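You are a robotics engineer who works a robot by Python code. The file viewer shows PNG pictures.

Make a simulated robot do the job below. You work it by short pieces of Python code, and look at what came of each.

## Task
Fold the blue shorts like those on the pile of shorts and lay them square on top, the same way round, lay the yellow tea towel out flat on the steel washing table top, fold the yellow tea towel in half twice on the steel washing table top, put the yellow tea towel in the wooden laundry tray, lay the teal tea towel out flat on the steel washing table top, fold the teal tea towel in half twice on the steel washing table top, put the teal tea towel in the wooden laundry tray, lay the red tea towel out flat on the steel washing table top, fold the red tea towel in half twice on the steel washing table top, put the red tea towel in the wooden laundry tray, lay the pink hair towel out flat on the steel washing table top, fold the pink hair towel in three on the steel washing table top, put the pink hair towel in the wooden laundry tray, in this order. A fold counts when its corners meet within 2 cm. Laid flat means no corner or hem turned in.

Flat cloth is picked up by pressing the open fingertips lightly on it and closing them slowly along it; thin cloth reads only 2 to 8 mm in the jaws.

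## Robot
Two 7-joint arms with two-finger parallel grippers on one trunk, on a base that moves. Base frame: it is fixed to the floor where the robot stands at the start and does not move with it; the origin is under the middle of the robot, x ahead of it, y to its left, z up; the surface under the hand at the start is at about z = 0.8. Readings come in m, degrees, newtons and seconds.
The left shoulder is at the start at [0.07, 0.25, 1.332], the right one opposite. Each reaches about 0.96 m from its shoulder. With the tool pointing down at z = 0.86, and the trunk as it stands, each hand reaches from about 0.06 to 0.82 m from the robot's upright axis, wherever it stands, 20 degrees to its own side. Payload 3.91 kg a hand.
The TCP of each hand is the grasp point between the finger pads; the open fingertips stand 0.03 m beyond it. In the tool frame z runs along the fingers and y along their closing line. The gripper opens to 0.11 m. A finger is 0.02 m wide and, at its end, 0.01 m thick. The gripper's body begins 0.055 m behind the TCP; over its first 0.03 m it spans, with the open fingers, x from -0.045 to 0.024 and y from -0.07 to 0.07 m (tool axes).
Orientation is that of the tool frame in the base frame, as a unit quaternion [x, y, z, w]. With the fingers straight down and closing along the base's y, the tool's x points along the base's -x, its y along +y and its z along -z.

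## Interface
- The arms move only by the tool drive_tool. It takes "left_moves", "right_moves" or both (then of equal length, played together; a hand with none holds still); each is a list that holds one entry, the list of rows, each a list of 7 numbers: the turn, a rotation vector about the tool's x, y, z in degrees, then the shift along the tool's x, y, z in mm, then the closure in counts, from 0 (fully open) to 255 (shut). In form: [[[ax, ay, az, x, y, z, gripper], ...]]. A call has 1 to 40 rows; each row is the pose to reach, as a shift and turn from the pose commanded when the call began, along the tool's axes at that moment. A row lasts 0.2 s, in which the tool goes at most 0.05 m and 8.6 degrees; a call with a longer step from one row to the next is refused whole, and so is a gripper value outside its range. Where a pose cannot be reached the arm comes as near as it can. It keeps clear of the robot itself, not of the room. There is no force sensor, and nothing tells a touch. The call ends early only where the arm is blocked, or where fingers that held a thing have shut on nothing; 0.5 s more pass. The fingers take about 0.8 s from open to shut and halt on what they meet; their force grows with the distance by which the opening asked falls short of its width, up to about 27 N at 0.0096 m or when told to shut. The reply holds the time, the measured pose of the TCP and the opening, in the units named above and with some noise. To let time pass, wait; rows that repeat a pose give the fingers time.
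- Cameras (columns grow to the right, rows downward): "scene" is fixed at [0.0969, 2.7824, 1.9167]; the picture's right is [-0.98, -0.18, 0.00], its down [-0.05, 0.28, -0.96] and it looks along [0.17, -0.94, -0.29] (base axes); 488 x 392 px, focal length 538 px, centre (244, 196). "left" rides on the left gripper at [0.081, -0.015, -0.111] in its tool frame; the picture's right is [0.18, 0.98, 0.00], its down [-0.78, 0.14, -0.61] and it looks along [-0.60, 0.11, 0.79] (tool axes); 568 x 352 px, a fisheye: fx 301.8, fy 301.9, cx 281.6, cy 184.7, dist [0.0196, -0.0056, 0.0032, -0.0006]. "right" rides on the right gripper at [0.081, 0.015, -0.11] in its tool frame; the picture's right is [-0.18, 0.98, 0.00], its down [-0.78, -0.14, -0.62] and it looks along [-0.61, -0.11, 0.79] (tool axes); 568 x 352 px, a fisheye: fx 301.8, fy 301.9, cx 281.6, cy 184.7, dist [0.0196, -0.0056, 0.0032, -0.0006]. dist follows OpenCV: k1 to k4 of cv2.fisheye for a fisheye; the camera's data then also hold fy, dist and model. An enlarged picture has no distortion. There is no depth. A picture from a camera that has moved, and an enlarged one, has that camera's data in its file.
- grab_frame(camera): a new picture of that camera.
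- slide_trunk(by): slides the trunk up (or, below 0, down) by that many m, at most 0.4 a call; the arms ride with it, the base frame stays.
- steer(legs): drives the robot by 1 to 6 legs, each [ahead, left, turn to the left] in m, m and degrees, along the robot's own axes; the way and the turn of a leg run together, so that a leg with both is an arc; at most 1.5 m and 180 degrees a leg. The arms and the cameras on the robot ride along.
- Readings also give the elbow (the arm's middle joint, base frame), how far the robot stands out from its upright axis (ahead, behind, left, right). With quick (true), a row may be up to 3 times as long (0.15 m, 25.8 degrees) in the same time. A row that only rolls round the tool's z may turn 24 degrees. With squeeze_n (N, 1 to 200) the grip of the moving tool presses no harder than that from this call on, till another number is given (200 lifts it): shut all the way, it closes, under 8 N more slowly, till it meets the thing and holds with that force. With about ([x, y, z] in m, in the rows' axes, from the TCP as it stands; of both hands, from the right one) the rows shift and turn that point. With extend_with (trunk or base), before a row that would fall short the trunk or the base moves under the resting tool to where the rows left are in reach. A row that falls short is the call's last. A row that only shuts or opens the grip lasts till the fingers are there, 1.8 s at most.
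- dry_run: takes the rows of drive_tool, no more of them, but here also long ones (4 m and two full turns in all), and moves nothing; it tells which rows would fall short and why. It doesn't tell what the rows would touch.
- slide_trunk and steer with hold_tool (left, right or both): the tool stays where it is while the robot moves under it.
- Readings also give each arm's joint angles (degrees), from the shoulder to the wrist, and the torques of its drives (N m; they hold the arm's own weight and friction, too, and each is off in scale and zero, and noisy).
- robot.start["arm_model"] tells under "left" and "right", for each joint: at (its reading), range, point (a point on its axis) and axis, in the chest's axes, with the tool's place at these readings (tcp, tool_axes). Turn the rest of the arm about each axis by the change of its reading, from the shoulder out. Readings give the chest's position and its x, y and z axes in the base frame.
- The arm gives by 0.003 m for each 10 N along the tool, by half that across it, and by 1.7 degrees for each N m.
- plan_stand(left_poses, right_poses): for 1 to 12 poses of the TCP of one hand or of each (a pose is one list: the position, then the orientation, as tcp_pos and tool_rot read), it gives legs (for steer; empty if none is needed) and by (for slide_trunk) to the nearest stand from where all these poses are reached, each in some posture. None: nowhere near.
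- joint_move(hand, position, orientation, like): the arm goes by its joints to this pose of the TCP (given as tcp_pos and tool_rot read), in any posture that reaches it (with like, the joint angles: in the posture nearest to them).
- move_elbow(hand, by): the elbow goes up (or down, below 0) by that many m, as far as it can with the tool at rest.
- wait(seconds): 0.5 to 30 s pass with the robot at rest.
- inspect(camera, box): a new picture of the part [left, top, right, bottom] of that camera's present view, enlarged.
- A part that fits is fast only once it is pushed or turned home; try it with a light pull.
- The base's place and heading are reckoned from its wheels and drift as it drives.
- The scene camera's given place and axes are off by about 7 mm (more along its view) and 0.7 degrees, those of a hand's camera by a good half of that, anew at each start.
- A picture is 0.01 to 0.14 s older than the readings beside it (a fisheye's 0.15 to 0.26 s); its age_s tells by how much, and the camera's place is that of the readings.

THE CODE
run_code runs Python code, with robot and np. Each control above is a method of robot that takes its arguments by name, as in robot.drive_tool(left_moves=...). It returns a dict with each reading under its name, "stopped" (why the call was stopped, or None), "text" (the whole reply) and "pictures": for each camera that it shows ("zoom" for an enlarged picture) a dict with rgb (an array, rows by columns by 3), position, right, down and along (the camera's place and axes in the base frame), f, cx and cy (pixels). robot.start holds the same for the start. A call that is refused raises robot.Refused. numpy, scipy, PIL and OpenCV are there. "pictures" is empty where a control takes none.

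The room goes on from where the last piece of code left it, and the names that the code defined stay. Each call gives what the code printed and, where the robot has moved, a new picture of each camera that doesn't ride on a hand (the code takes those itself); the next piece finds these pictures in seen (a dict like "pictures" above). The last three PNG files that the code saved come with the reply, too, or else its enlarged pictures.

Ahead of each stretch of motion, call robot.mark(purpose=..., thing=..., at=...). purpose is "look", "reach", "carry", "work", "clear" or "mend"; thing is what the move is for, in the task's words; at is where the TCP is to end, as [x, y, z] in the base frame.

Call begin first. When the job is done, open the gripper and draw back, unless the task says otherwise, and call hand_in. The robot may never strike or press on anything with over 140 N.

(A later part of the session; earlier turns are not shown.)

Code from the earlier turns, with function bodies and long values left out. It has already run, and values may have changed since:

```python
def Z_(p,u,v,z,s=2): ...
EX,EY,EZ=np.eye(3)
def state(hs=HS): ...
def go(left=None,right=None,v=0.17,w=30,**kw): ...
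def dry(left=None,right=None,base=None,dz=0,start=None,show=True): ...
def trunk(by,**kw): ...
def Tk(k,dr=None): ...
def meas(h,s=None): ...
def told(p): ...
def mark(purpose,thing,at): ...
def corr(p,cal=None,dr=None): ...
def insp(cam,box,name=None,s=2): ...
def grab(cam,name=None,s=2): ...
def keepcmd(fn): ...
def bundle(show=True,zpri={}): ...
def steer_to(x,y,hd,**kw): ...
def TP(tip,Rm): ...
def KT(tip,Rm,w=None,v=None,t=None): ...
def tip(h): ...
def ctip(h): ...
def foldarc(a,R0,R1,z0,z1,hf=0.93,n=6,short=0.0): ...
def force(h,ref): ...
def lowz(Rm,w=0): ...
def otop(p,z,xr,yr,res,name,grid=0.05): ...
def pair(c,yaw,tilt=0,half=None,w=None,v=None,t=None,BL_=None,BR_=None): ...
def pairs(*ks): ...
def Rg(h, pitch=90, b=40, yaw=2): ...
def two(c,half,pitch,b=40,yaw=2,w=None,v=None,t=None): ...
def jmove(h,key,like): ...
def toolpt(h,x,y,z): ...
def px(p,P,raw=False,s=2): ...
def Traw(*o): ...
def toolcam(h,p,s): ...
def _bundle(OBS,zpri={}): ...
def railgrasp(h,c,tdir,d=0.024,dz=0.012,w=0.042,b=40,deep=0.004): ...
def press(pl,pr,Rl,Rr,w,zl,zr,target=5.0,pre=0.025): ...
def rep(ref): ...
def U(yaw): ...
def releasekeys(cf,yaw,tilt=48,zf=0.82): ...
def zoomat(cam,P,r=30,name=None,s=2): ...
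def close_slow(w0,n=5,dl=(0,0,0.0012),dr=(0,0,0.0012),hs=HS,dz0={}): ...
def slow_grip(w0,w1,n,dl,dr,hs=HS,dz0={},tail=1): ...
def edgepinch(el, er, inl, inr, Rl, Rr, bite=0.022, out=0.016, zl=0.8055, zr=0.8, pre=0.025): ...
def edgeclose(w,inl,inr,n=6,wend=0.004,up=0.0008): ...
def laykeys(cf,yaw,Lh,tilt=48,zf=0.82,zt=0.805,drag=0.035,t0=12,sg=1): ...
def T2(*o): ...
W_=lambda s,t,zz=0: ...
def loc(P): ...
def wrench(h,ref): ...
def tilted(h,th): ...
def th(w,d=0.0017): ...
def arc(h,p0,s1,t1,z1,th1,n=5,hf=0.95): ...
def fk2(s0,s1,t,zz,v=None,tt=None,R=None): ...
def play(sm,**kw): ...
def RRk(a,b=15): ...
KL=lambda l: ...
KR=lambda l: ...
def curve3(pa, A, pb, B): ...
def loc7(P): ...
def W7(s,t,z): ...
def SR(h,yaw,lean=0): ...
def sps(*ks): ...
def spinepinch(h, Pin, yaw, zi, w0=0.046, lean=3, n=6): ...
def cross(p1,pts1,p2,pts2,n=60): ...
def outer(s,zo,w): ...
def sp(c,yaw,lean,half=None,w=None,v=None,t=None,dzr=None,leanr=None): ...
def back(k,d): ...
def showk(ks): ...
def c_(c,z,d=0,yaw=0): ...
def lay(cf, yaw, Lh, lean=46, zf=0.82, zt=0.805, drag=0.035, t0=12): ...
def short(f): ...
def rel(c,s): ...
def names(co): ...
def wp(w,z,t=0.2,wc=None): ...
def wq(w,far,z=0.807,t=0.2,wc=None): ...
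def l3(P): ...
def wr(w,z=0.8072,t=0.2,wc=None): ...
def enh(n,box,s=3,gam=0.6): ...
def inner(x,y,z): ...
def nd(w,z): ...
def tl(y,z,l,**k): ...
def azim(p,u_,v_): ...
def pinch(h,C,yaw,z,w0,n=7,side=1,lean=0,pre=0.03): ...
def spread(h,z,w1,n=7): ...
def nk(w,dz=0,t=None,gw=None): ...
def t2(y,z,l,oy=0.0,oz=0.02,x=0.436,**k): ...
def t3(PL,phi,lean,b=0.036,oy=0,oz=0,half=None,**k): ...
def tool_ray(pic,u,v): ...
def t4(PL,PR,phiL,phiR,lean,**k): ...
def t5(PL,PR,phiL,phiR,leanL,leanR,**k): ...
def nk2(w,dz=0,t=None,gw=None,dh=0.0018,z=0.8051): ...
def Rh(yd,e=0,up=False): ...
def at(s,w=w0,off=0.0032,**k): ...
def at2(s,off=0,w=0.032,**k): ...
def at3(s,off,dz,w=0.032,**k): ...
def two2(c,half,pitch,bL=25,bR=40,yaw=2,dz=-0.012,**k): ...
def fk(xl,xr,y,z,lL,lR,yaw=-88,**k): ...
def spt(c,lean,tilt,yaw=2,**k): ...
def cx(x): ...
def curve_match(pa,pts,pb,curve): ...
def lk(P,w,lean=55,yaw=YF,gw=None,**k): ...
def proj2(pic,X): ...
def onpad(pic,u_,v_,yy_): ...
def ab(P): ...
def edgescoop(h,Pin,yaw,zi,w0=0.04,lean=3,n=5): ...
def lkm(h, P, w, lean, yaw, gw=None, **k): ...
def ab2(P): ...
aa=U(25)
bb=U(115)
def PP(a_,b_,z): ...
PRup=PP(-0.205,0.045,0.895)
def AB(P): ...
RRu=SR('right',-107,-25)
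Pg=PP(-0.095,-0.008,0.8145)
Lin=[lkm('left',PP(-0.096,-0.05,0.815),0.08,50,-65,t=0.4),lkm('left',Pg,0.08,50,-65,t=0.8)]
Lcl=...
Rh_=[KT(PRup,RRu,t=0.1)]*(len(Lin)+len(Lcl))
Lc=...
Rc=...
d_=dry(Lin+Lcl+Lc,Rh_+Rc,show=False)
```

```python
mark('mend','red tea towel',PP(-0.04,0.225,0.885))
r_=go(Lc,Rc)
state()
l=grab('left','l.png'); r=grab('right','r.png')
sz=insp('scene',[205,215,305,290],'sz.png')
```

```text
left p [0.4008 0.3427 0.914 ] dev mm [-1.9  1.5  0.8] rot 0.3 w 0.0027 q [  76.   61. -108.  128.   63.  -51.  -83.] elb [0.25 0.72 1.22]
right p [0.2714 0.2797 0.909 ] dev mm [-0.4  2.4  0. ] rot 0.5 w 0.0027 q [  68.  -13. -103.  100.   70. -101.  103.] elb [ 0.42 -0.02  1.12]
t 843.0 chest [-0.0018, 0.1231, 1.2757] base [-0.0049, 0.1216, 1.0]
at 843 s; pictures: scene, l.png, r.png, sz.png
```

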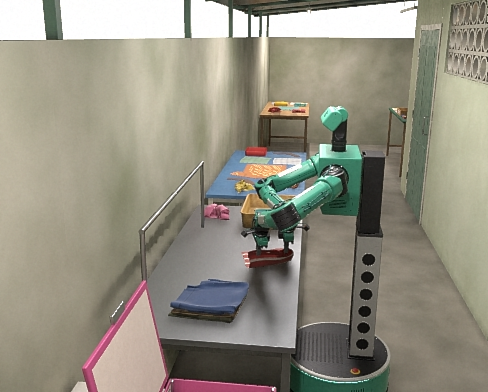

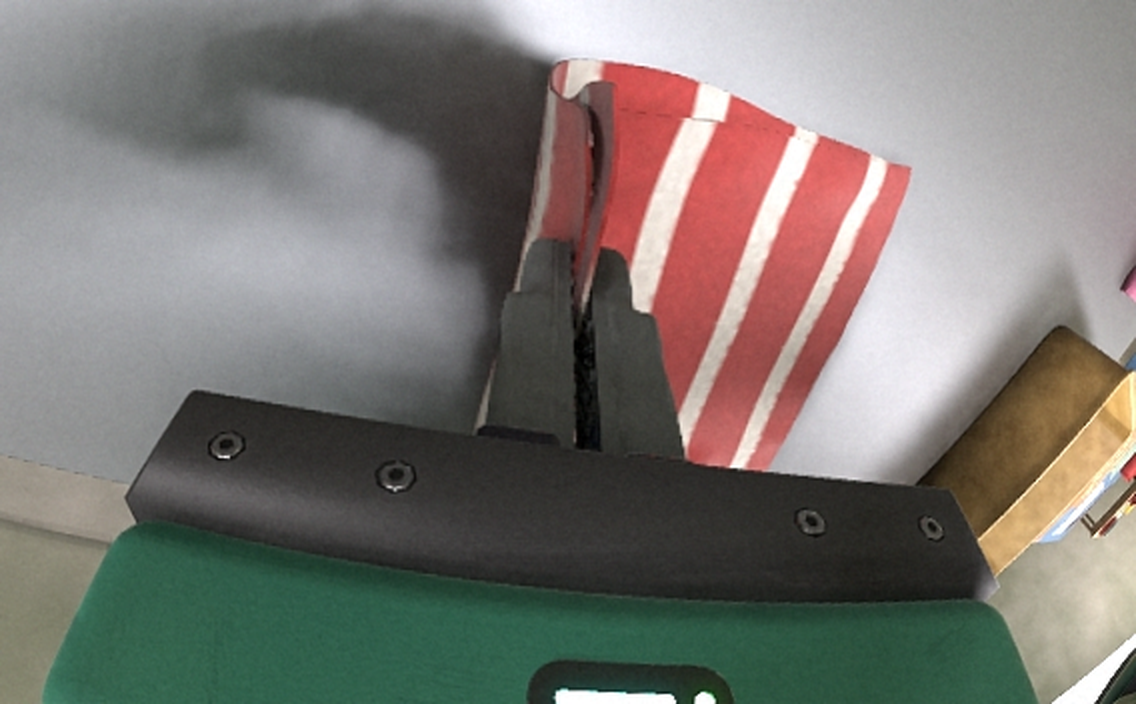

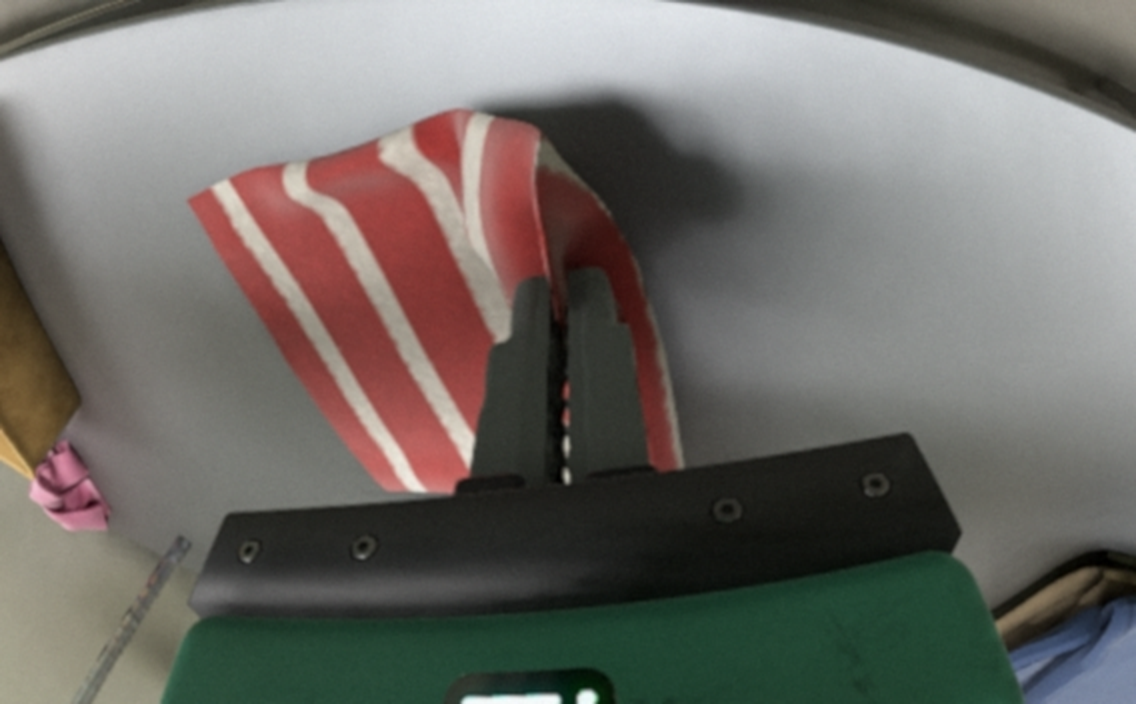

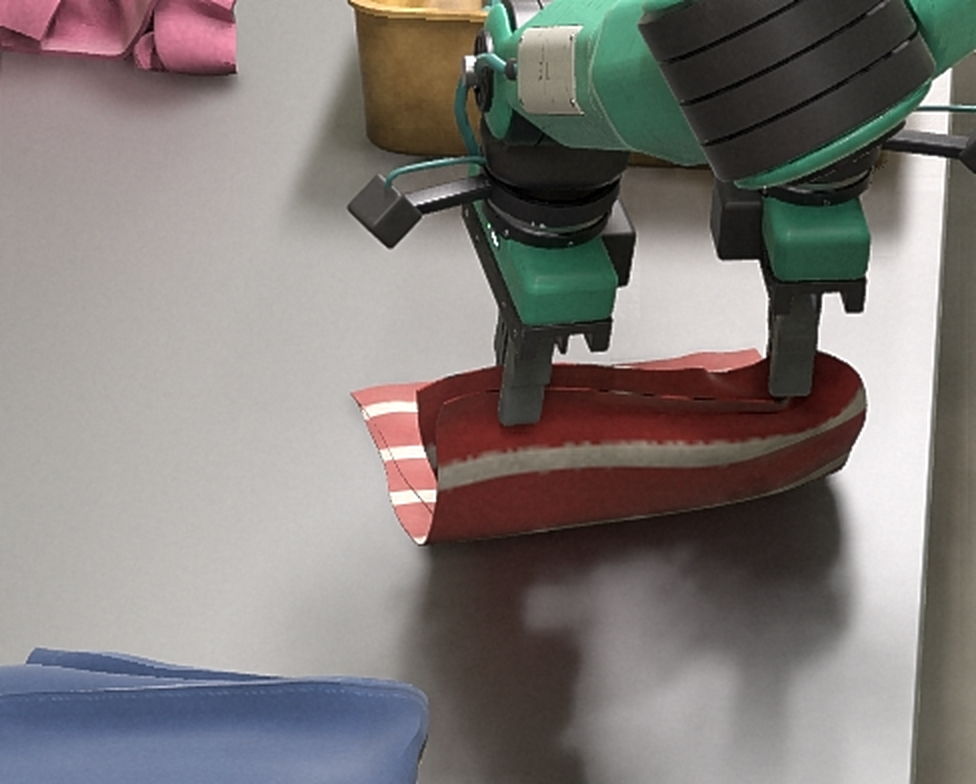

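```python
Bc=Z_(r,189,202,0.801); Hc=Z_(l,909,169,0.8075); print(Bc,Hc,AB(Bc),AB(Hc),AB(Z_(r,385,490,0.801)),AB(Z_(l,767,470,0.807)),AB(Z_(r,225,180,0.801)),AB(Z_(r,283,166,0.803)))
Ld=[KT(PP(-0.035,0.272,0.84),SR('left',-65,32),t=0.8),KT(PP(-0.035,0.275,0.84),SR('left',-65,32),w=0.022,t=0.4),KT(PP(-0.035,0.305,0.87),SR('left',-65,25),w=0.03,t=0.6),KT(PP(-0.03,0.26,0.93),SR('left',-65,5),w=0.04,t=0.6)]
for ln in (25,20,15):
    Rd=[KT(PP(-0.18,0.268,0.835),SR('right',-68,ln),t=0.8),KT(PP(-0.18,0.271,0.835),SR('right',-68,ln),w=0.022,t=0.4),KT(PP(-0.18,0.29,0.875),SR('right',-70,ln-8),w=0.03,t=0.6),KT(PP(-0.19,0.245,0.93),SR('right',-80,2),w=0.04,t=0.6)]
    d_=dry(Ld,Rd,show=False); print(ln,d_['text'][:300])
    if 'every row' in d_['text']: break
```

```text
[0.3122 0.0376 0.801 ] [0.5204 0.1389 0.8075] [-0.2504 -0.0016  0.801 ] [-0.0189  0.0021  0.8075] [-0.0177 -0.0013  0.801 ] [-0.2545 -0.0025  0.807 ] [-0.2508  0.0358  0.801 ] [-0.2432  0.0806  0.803 ]
25 right hand would fall short: row 3, 4, 5, 6, 7, 8, 9 (row 3: the arm would meet the robot's body; short by 0.004 m and 1.0 degrees; another posture of the arm reaches the last pose; with extend_with the robot looks for a place from which the rows are in reach)
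20 right hand would fall short: row 6, 7 (row 6: the arm would meet the robot's body; short by 0.003 m and 0.0 degrees; another posture of the arm reaches the last pose; with extend_with the robot looks for a place from which the rows are in reach)
15 every row is in reach
at 843 s; pictures: scene
```

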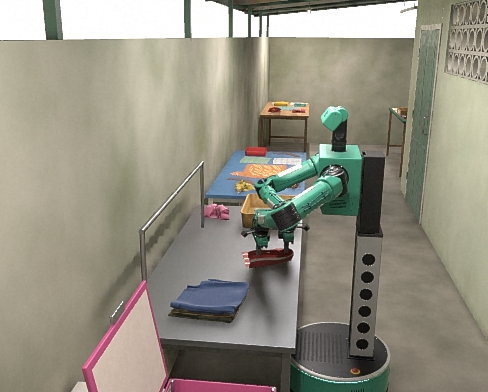

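```python
PinB=Bc+0.04*U(70)
ksB,clB=edgescoop('right',PinB,-110,0.7982,w0=0.05,lean=3,n=6)
k0=dict(ksB[0]); k0['t']=1.0
L2_=[KT(PP(-0.04,0.09,0.905),SR('left',-65,-20),w=0.06,t=1.0),lkm('left',PP(-0.07,-0.05,0.825),0.08,48,-65,t=1.0)]
R2_=[KT(PP(-0.215,0.11,0.895),SR('right',-97,0),w=0.05,t=1.0),k0]
d_=dry(Ld+L2_,Rd+R2_,show=False); print(d_['text'][:300])
if 'every row' in d_['text']:
    mark('mend','red tea towel',PinB)
    r_=go(Ld+L2_,Rd+R2_)
    state()
    l=grab('left','l.png'); r=grab('right','r.png')
    sz=insp('scene',[205,215,305,290],'sz.png')
```

```text
every row is in reach
left p [0.4937 0.0736 0.8748] dev mm [-0.5 -0.4  0. ] rot 0.3 w 0.08 q [  74.  -17. -114.   50.   93. -113.  -86.] elb [0.42 0.25 1.16]
right p [0.3165 0.0492 0.8487] dev mm [-0.2 -1.   0.1] rot 0.3 w 0.0484 q [  58.   34. -101.  127.   49.  -82.  120.] elb [ 0.36 -0.33  1.09]
t 848.3 chest [-0.0002, 0.1175, 1.275] base [-0.0049, 0.1216, 1.0]
at 848 s; pictures: scene, l.png, r.png, sz.png
```

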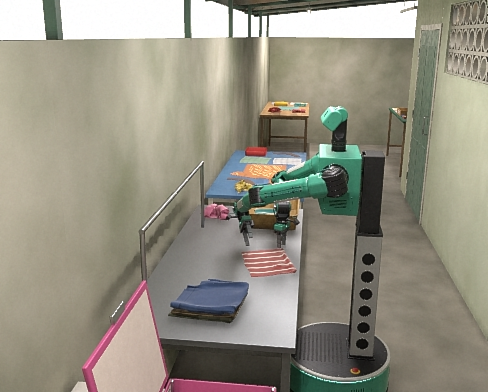

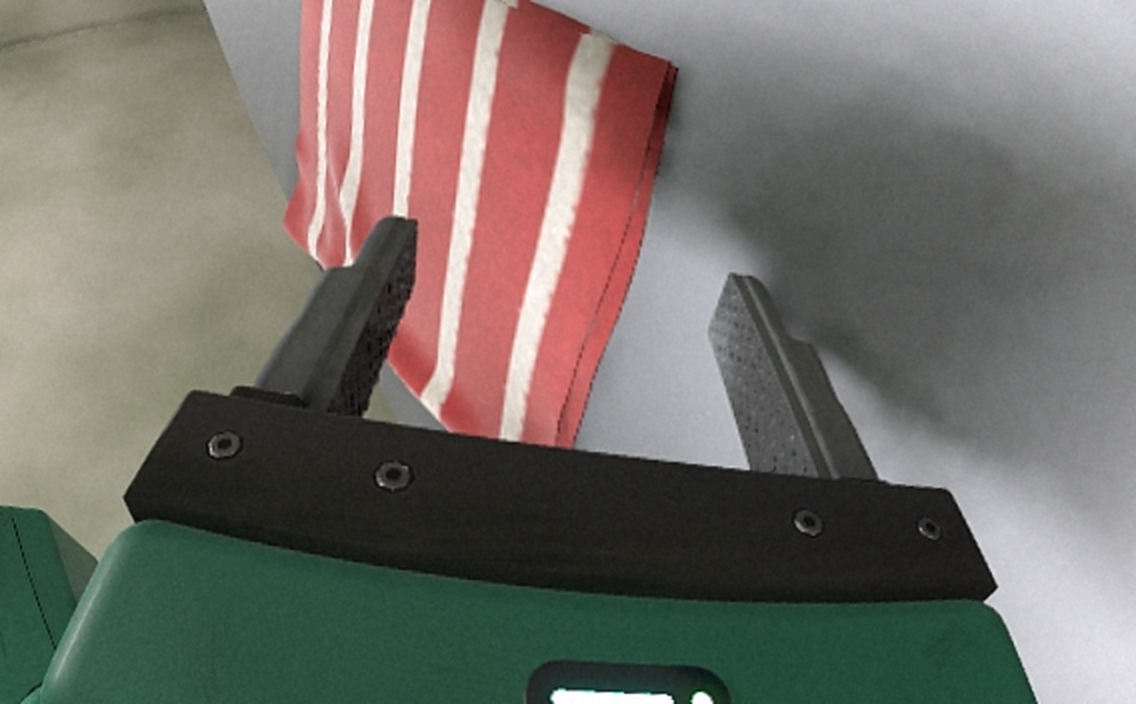

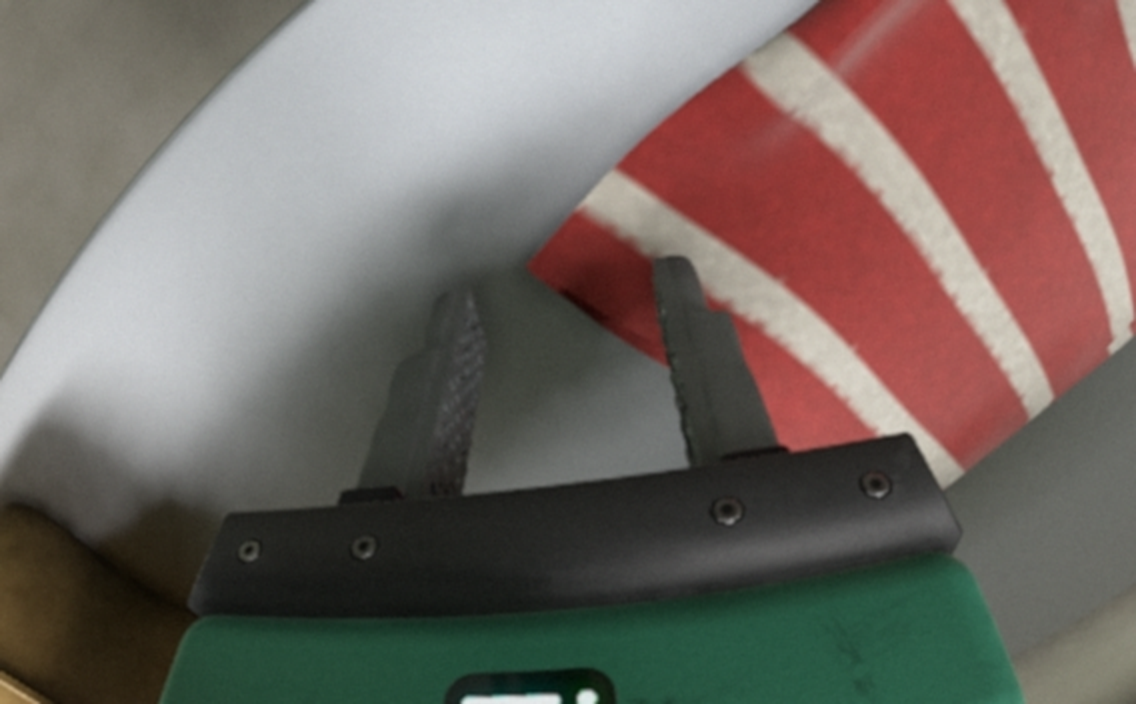

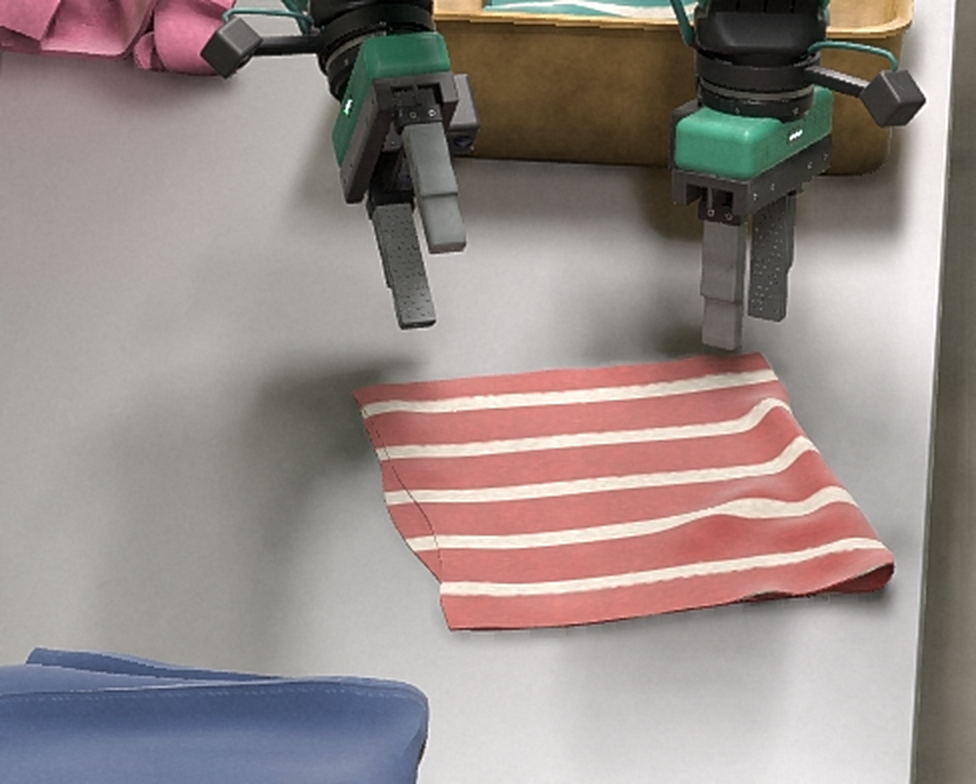

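```python
Bc2=Z_(r,527,266,0.801); Hc2=Z_(l,677,68,0.8068); print(Bc2,Hc2,AB(Bc2),AB(Hc2),AB(Z_(l,669,61,0.8085)))
PinB=Bc2+0.039*U(70)
ksB,clB=edgescoop('right',PinB,-110,0.7982,w0=0.05,lean=3,n=6)
mark('reach','red tea towel',[PinB[0],PinB[1],0.8])
r_=go(None,ksB[1:]+clB)
state()
r=grab('right','r.png'); rz=insp('right',[220,70,360,200],'rz.png'); sz=insp('scene',[255,230,300,270],'sz.png')
```

```text
[0.3092 0.0431 0.801 ] [0.5216 0.1327 0.8068] [-0.2508  0.0046  0.801 ] [-0.0203 -0.0039  0.8068] [-0.0188 -0.0017  0.8085]
left p [0.4937 0.0737 0.875 ] dev mm [-0.5 -0.3  0.2] rot 0.2 w 0.08 q [  74.  -17. -114.   50.   93. -113.  -86.] elb [0.42 0.25 1.16]
right p [0.3214 0.0762 0.8314] dev mm [ 0.1 -0.2  2.6] rot 0.3 w 0.0027 q [  57.   29. -101.  122.   49.  -82.  120.] elb [ 0.37 -0.3   1.07]
t 851.0 chest [-0.0008, 0.1181, 1.2746] base [-0.0049, 0.1216, 1.0]
at 851 s; pictures: scene, r.png, rz.png, sz.png
```

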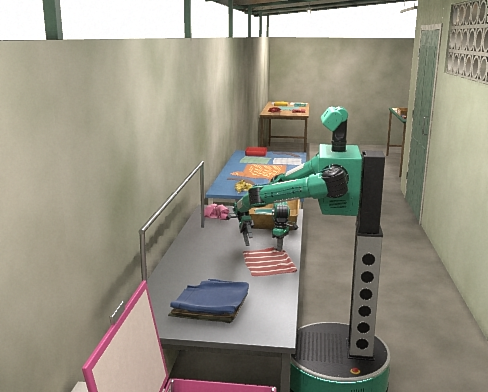

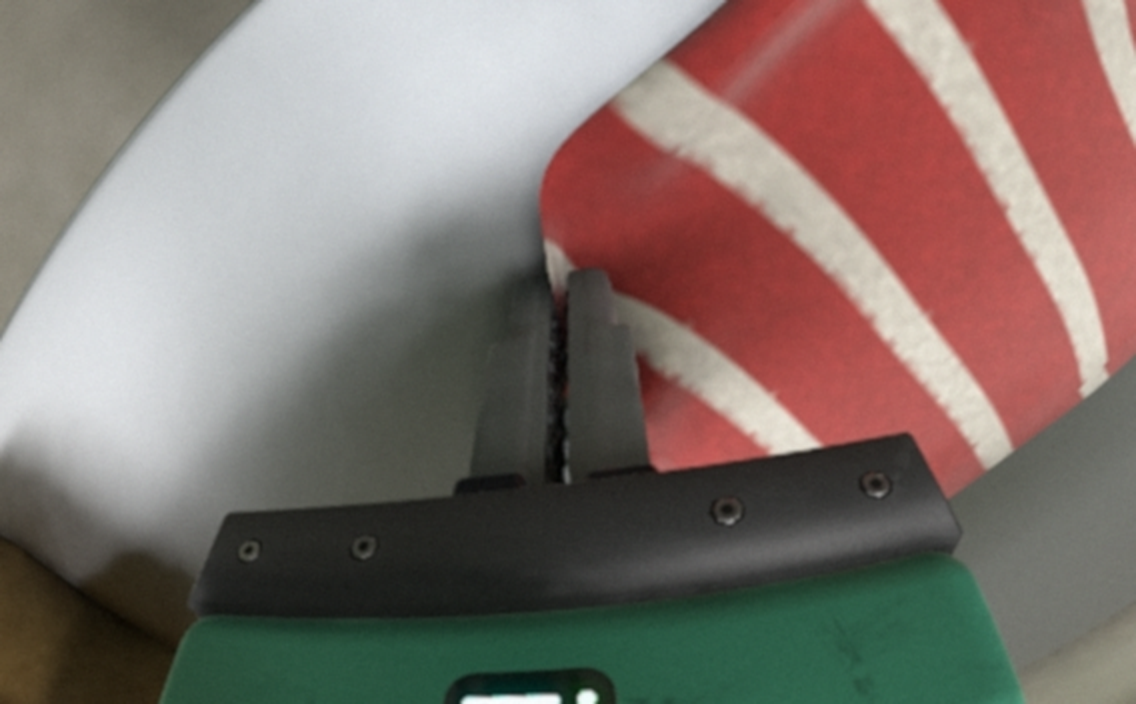

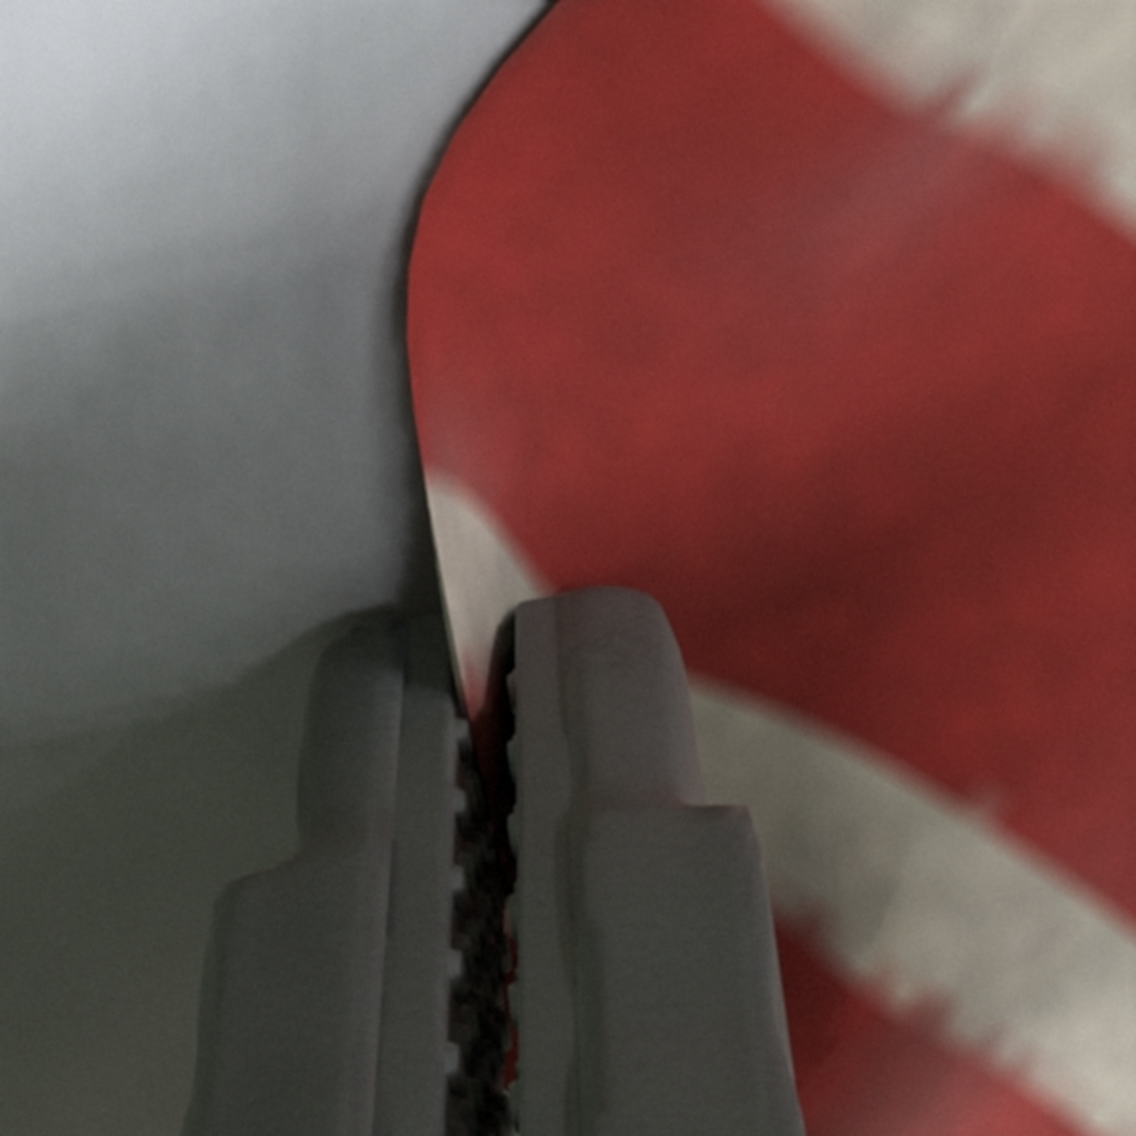

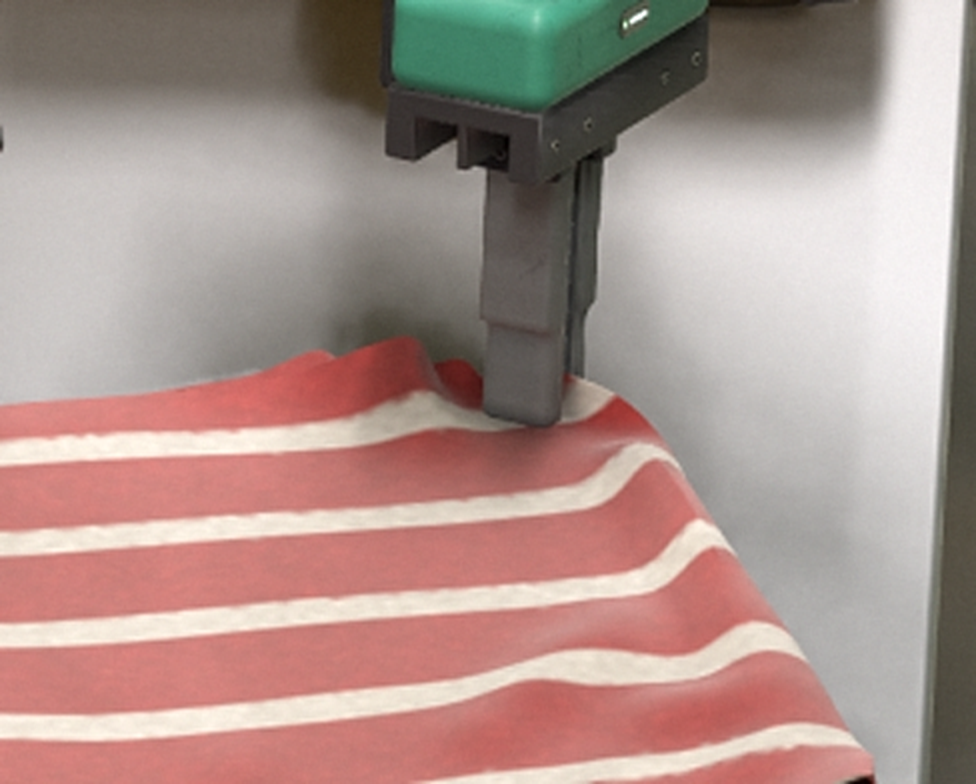

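```python
PB0=ctip('right'); print(AB(PB0))
PBup=PB0+0.018*aa+0.012*bb+0.088*EZ
mark('work','red tea towel',PBup)
r_=go(None,[KT(PB0+0.015*EZ+0.001*aa,SR('right',-110,-5),t=0.4),KT(PBup,SR('right',-104,-22),t=0.8)])
state()
l=grab('left','l.png'); r=grab('right','r.png')
sz=insp('scene',[205,215,305,290],'sz.png')
```

```text
[-0.2246  0.0308  0.7988]
left p [0.4941 0.0737 0.8747] dev mm [-0.1 -0.3 -0.1] rot 0.2 w 0.08 q [  74.  -17. -114.   50.   93. -113.  -86.] elb [0.42 0.25 1.16]
right p [0.3303 0.0851 0.915 ] dev mm [-0.1 -0.4  0.4] rot 0.1 w 0.0027 q [ 59.  38. -95. 134.  47. -69. 114.] elb [ 0.35 -0.36  1.11]
t 852.7 chest [-0.0003, 0.1176, 1.2757] base [-0.0049, 0.1216, 1.0]
at 853 s; pictures: scene, l.png, r.png, sz.png
```

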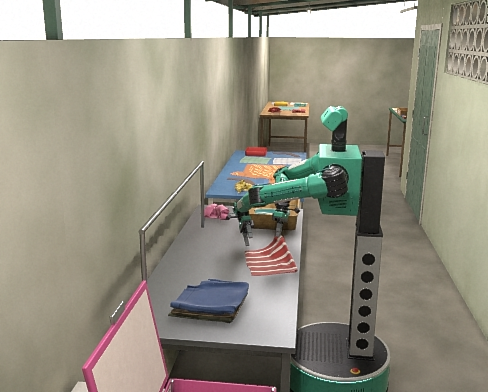

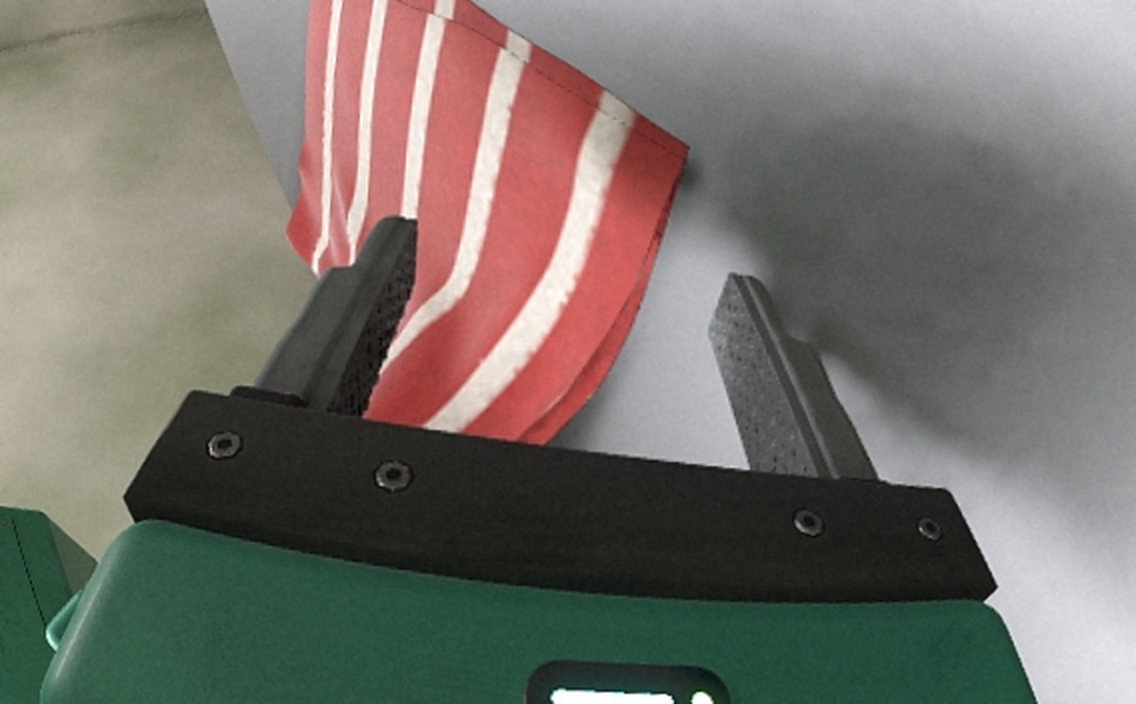

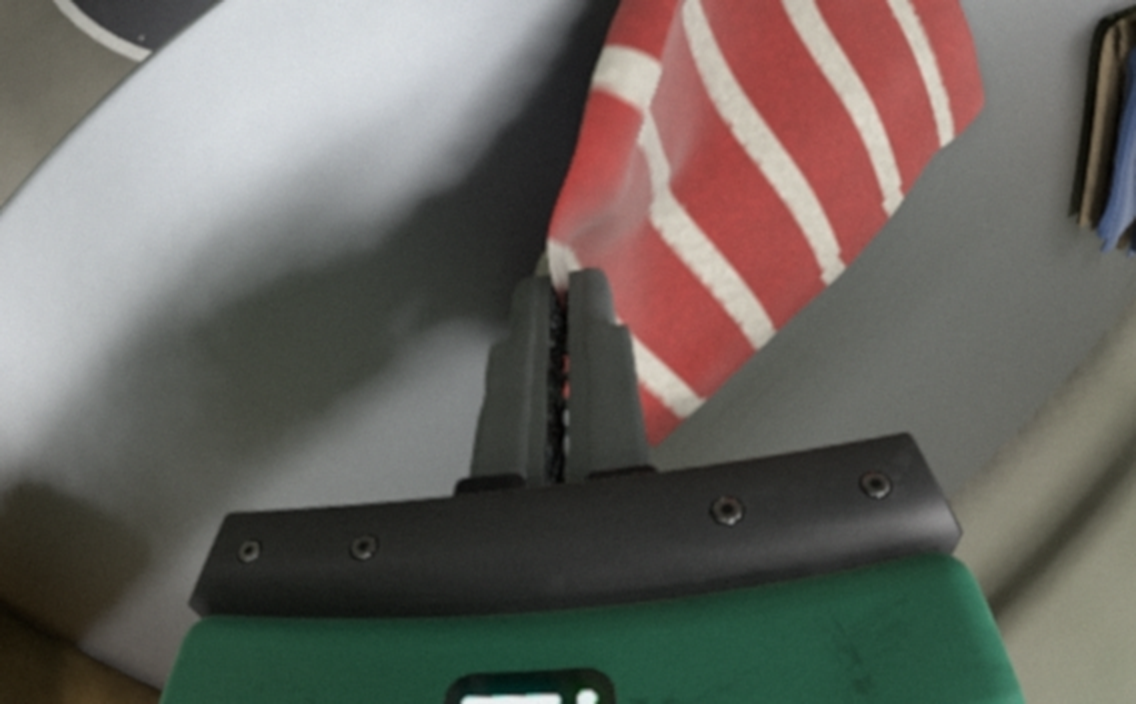

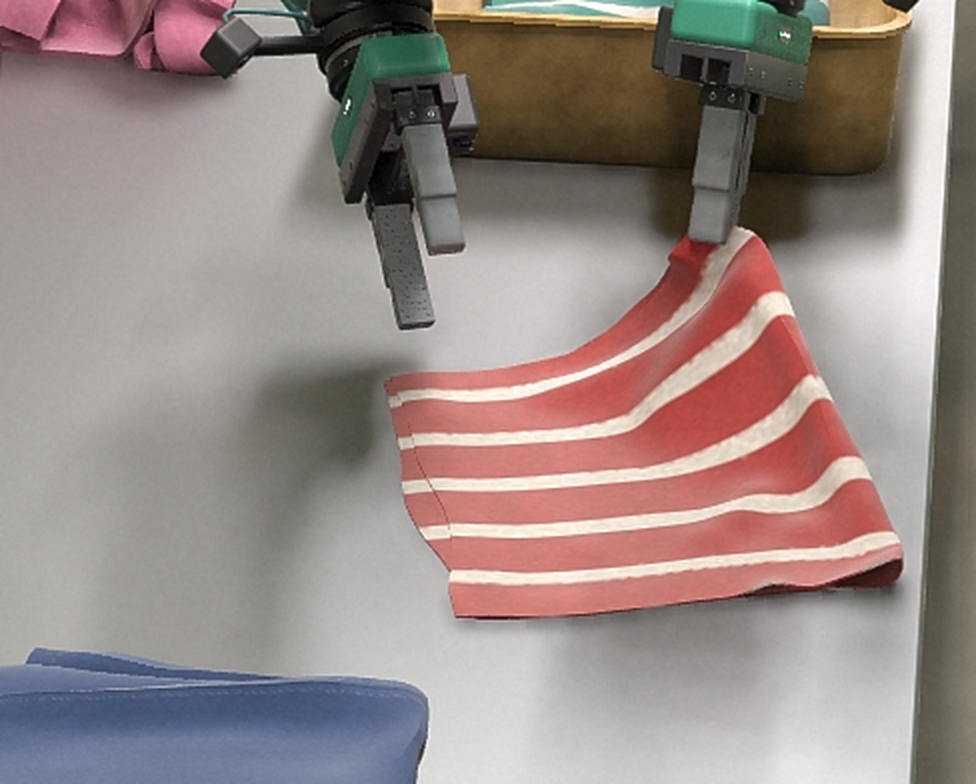

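```python
cv=[(385,380),(450,371),(520,364),(570,353),(610,328),(645,295),(672,265)]
pts=curve_match(l,[(688,148),(665,235),(635,320),(610,372),(585,407),(560,432),(545,444)],sz,cv)
for P in pts: print(AB(P), AB(Z_(l,*proj2(l,P),0.807)) if False else '')
for uv in [(688,148),(683,160),(665,235),(635,320),(610,372),(585,407)]: print(uv,AB(Z_(l,*uv,0.807)))
print(AB(ctip('right')))
lz=insp('left',[230,50,400,228],'lz.png')
```

```text
(688, 148) [0.5065 0.114  0.8051] [0.0001, 0.0001] [409. 377.]
(665, 235) [0.4796 0.1008 0.8054] [0.0, 0.0] [460. 370.]
(635, 320) [0.4474 0.0878 0.8058] [0.0001, 0.0001] [521. 364.]
(610, 372) [0.4255 0.0795 0.8093] [0.0001, 0.0001] [562. 355.]
(585, 407) [0.4105 0.0744 0.8166] [0.0001, 0.0001] [590. 341.]
(560, 432) [0.3989 0.0719 0.8245] [0.0001, 0.0001] [611. 327.]
(545, 444) [0.3937 0.0711 0.8299] [0.0001, 0.0001] [621. 318.]
[-0.042  -0.0145  0.8051] 
[-0.0719 -0.0152  0.8054] 
[-0.1066 -0.0133  0.8058] 
[-0.1299 -0.0116  0.8093] 
[-0.1457 -0.0099  0.8166] 
[-0.1573 -0.0072  0.8245] 
[-0.1623 -0.0057  0.8299] 
(688, 148) [-0.0415 -0.0157  0.807 ]
(683, 160) [-0.0457 -0.0151  0.807 ]
(665, 235) [-0.0711 -0.0162  0.807 ]
(635, 320) [-0.1056 -0.0142  0.807 ]
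(610, 372) [-0.1321 -0.0099  0.807 ]
(585, 407) [-0.1556 -0.0027  0.807 ]
[-0.2066  0.0428  0.8868]
at 853 s; pictures: lz.png
```

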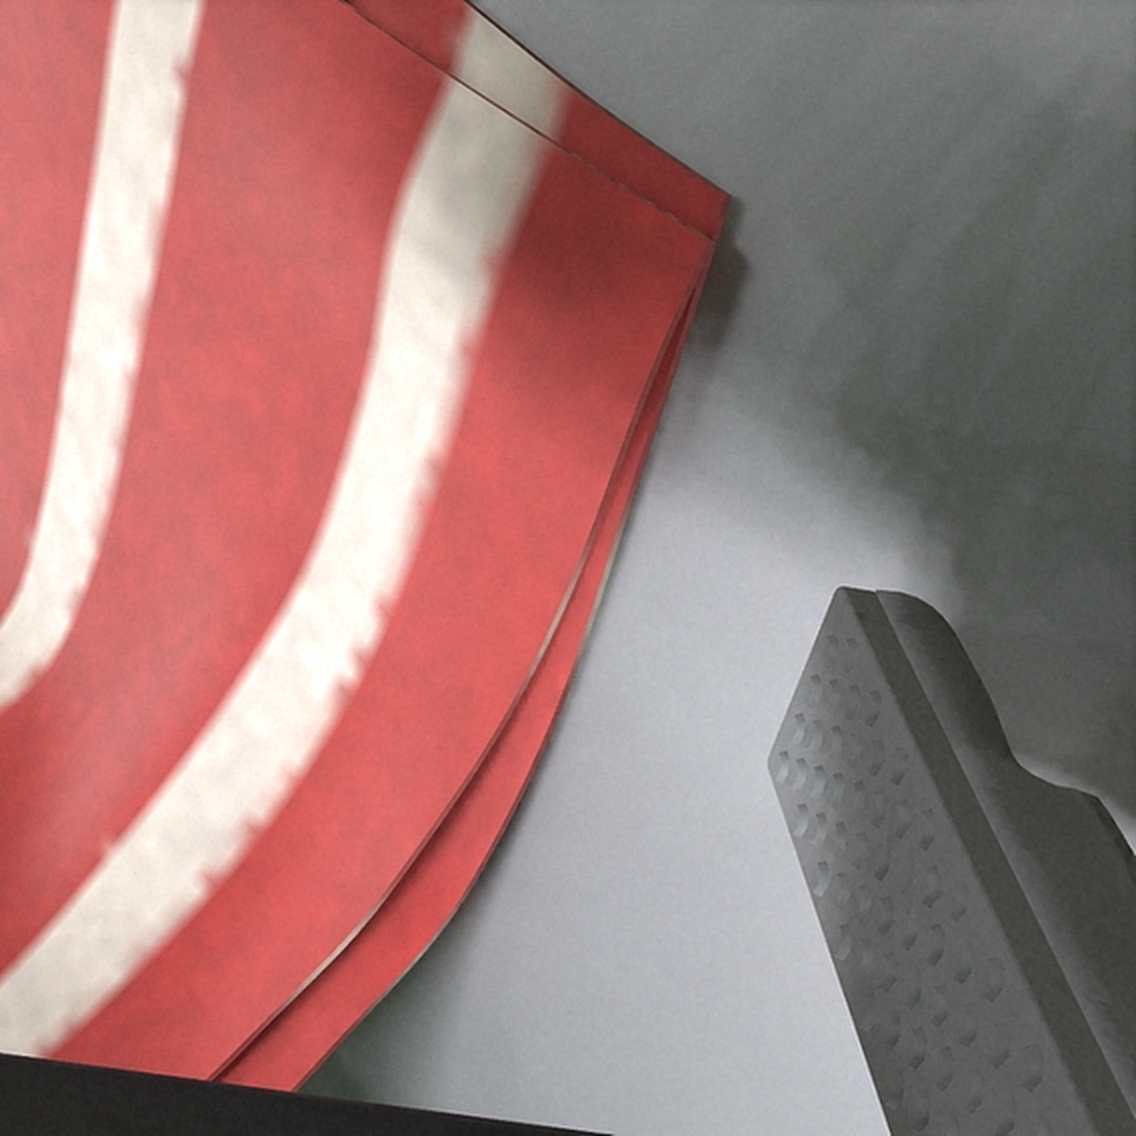

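```python
res=[]
for (a_,b_,z_,yw,ln) in [(-0.178,0.045,0.935,-127,33),(-0.178,0.045,0.935,-135,38),(-0.17,0.05,0.945,-135,38),(-0.178,0.045,0.935,-120,28)]:
    Rm=SR('right',yw,-ln); P_=PP(a_,b_,z_)
    Rk=[KT(P_,Rm,t=1.0)]+[KT(P_,Rm,t=0.1)]*3
    Lk=[lkm('left',PP(-0.085,-0.045,0.818),0.08,50,-65,t=1.0),lkm('left',PP(-0.118,-0.035,0.8145),0.08,50,-65,t=0.6),lkm('left',PP(-0.118,0.015,0.8145),0.08,50,-65,t=0.8),lkm('left',PP(-0.07,0.012,0.8145),0.08,50,-65,t=0.8)]
    d_=dry(Lk,Rk,show=False); print(yw,ln,z_,d_['text'][:300])
```

```text
-127 33 0.935 every row is in reach
-135 38 0.935 every row is in reach
-135 38 0.945 every row is in reach
-120 28 0.935 every row is in reach
at 853 s; pictures: scene
```

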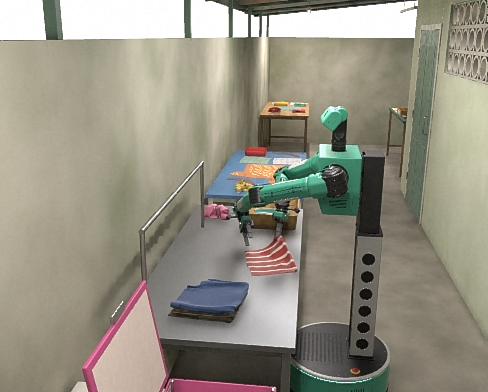

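```python
PB1=PP(-0.18,0.045,0.937); RB1=SR('right',-130,-35)
mark('work','red tea towel',PB1)
r_=go([lkm('left',PP(-0.095,-0.05,0.817),0.08,50,-65,t=1.0)],[KT(PB1,RB1,t=1.0)])
state()
l=grab('left','l.png'); r=grab('right','r.png')
sz=insp('scene',[205,205,305,290],'sz.png')
```

```text
left p [0.4723 0.0612 0.8672] dev mm [-0.  -0.7  0.3] rot 0.3 w 0.08 q [  72.  -19. -116.   50.   95. -114.  -84.] elb [0.42 0.23 1.15]
right p [0.345  0.0964 0.9623] dev mm [-0.2 -0.1  0.7] rot 0.2 w 0.0027 q [ 52.  38. -88. 141.  27. -77. 142.] elb [ 0.33 -0.35  1.07]
t 854.3 chest [-0.0003, 0.1182, 1.2749] base [-0.0049, 0.1216, 1.0]
at 854 s; pictures: scene, l.png, r.png, sz.png
```

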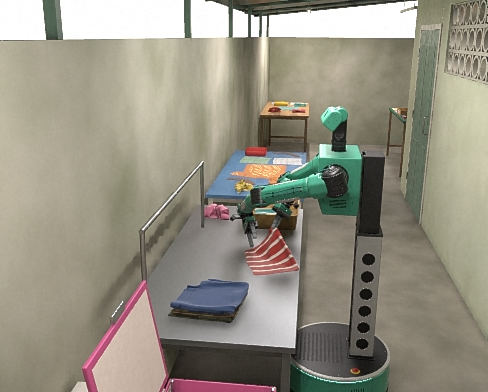

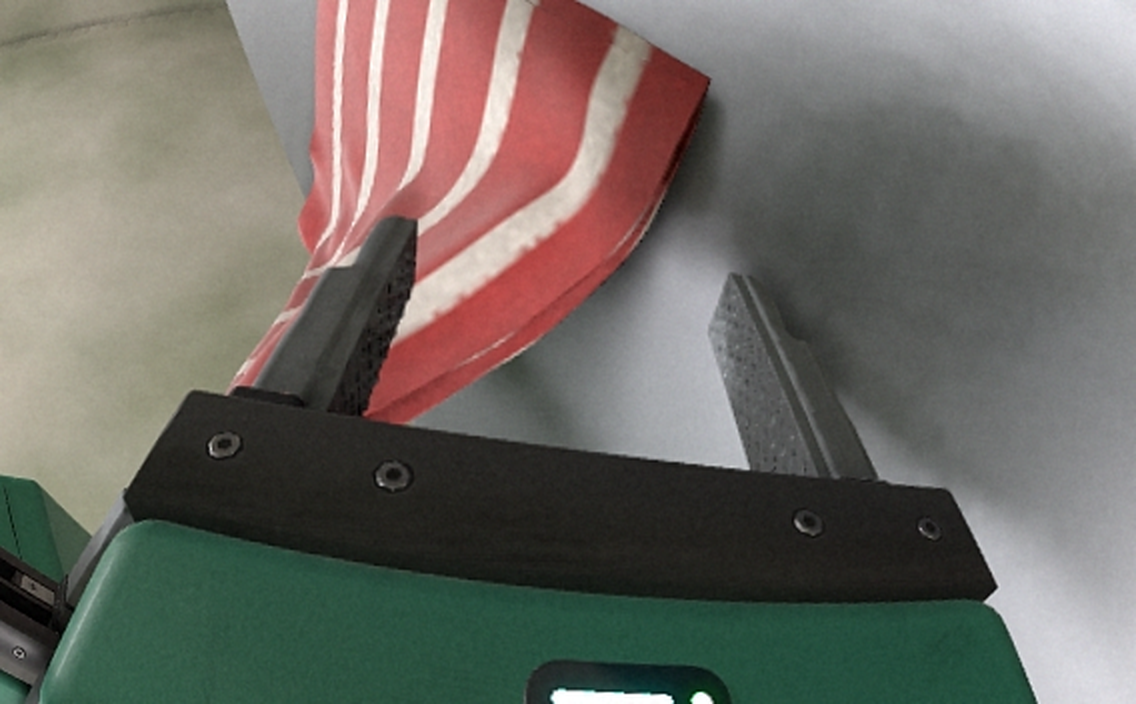

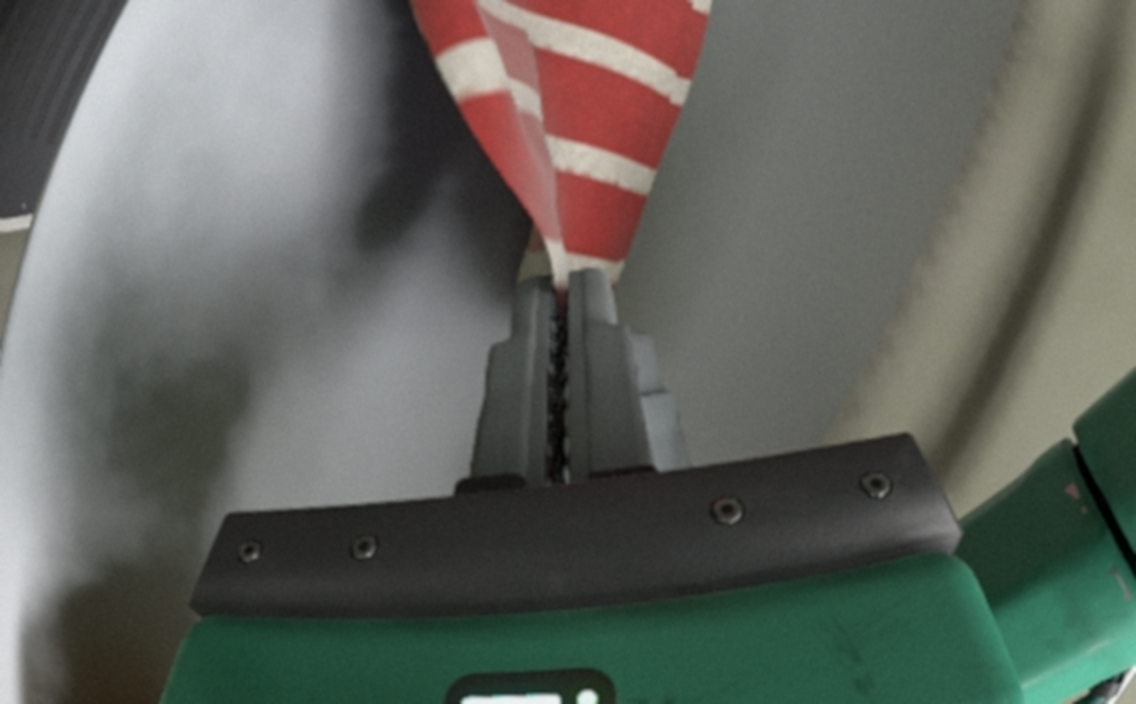

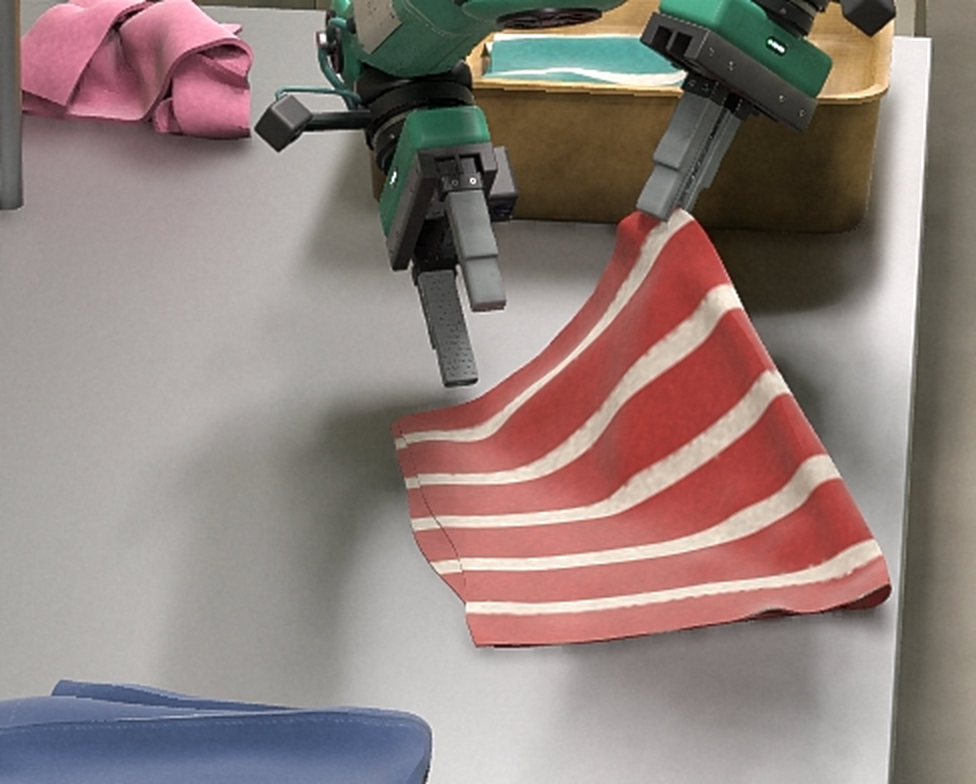

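```python
cv=[(394,422),(430,411),(470,401),(500,378),(535,356),(570,318),(600,275),(620,228)]
pts=curve_match(l,[(711,78),(690,140),(660,205),(625,258),(575,310),(520,355),(460,392),(410,423)],sz,cv)
for P in pts: print(AB(P))
print(AB(Z_(l,711,78,0.807)),AB(Z_(l,690,140,0.807)))
cv1=[(400,437),(440,436),(480,430),(510,408),(545,378),(590,335)]
pts=curve_match(l,[(633,40),(608,110),(580,185),(530,225),(470,268),(420,305)],sz,cv1)
for P in pts: print(AB(P))
```

```text
(711, 78) [0.5083 0.1073 0.8067] [0.0001, 0.0001] [412. 417.]
(690, 140) [0.4918 0.0989 0.8097] [0.0001, 0.0001] [442. 408.]
(660, 205) [0.4734 0.091  0.8144] [0.0002, 0.0002] [474. 398.]
(625, 258) [0.4595 0.084  0.8246] [0.0001, 0.0001] [500. 378.]
(575, 310) [0.442  0.0803 0.8363] [0.0, 0.0] [530. 359.]
(520, 355) [0.4278 0.0777 0.8517] [0.0, 0.0] [555. 334.]
(460, 392) [0.4153 0.0775 0.8684] [0.0003, 0.0003] [576. 309.]
(410, 423) [0.4057 0.0769 0.8836] [0.0001, 0.0001] [593. 285.]
[-0.0431 -0.0213  0.8067]
[-0.0617 -0.022   0.8097]
[-0.0817 -0.0214  0.8144]
[-0.0972 -0.0218  0.8246]
[-0.1147 -0.0178  0.8363]
[-0.1286 -0.0142  0.8517]
[-0.14   -0.009   0.8684]
[-0.149  -0.0056  0.8836]
[-0.0432 -0.0215  0.807 ] [-0.0624 -0.0201  0.807 ]
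(633, 40) [0.4978 0.137  0.8069] [0.0001, 0.0001] [422. 436.]
(608, 110) [0.4747 0.1297 0.8079] [0.0001, 0.0001] [463. 433.]
(580, 185) [0.4535 0.1171 0.8159] [0.0001, 0.0001] [502. 414.]
(530, 225) [0.4381 0.1154 0.8299] [0.0, 0.0] [529. 392.]
(470, 268) [0.4212 0.1147 0.8471] [0.0, 0.0] [558. 365.]
(420, 305) [0.4069 0.1138 0.8624] [0.0, 0.0] [583. 341.]
[-0.0401  0.01    0.8069]
[-0.0642  0.0132  0.8079]
[-0.0887  0.0107  0.8159]
[-0.1033  0.0156  0.8299]
[-0.119   0.0221  0.8471]
[-0.1323  0.0273  0.8624]
at 854 s; pictures: none, as the robot has not moved
```

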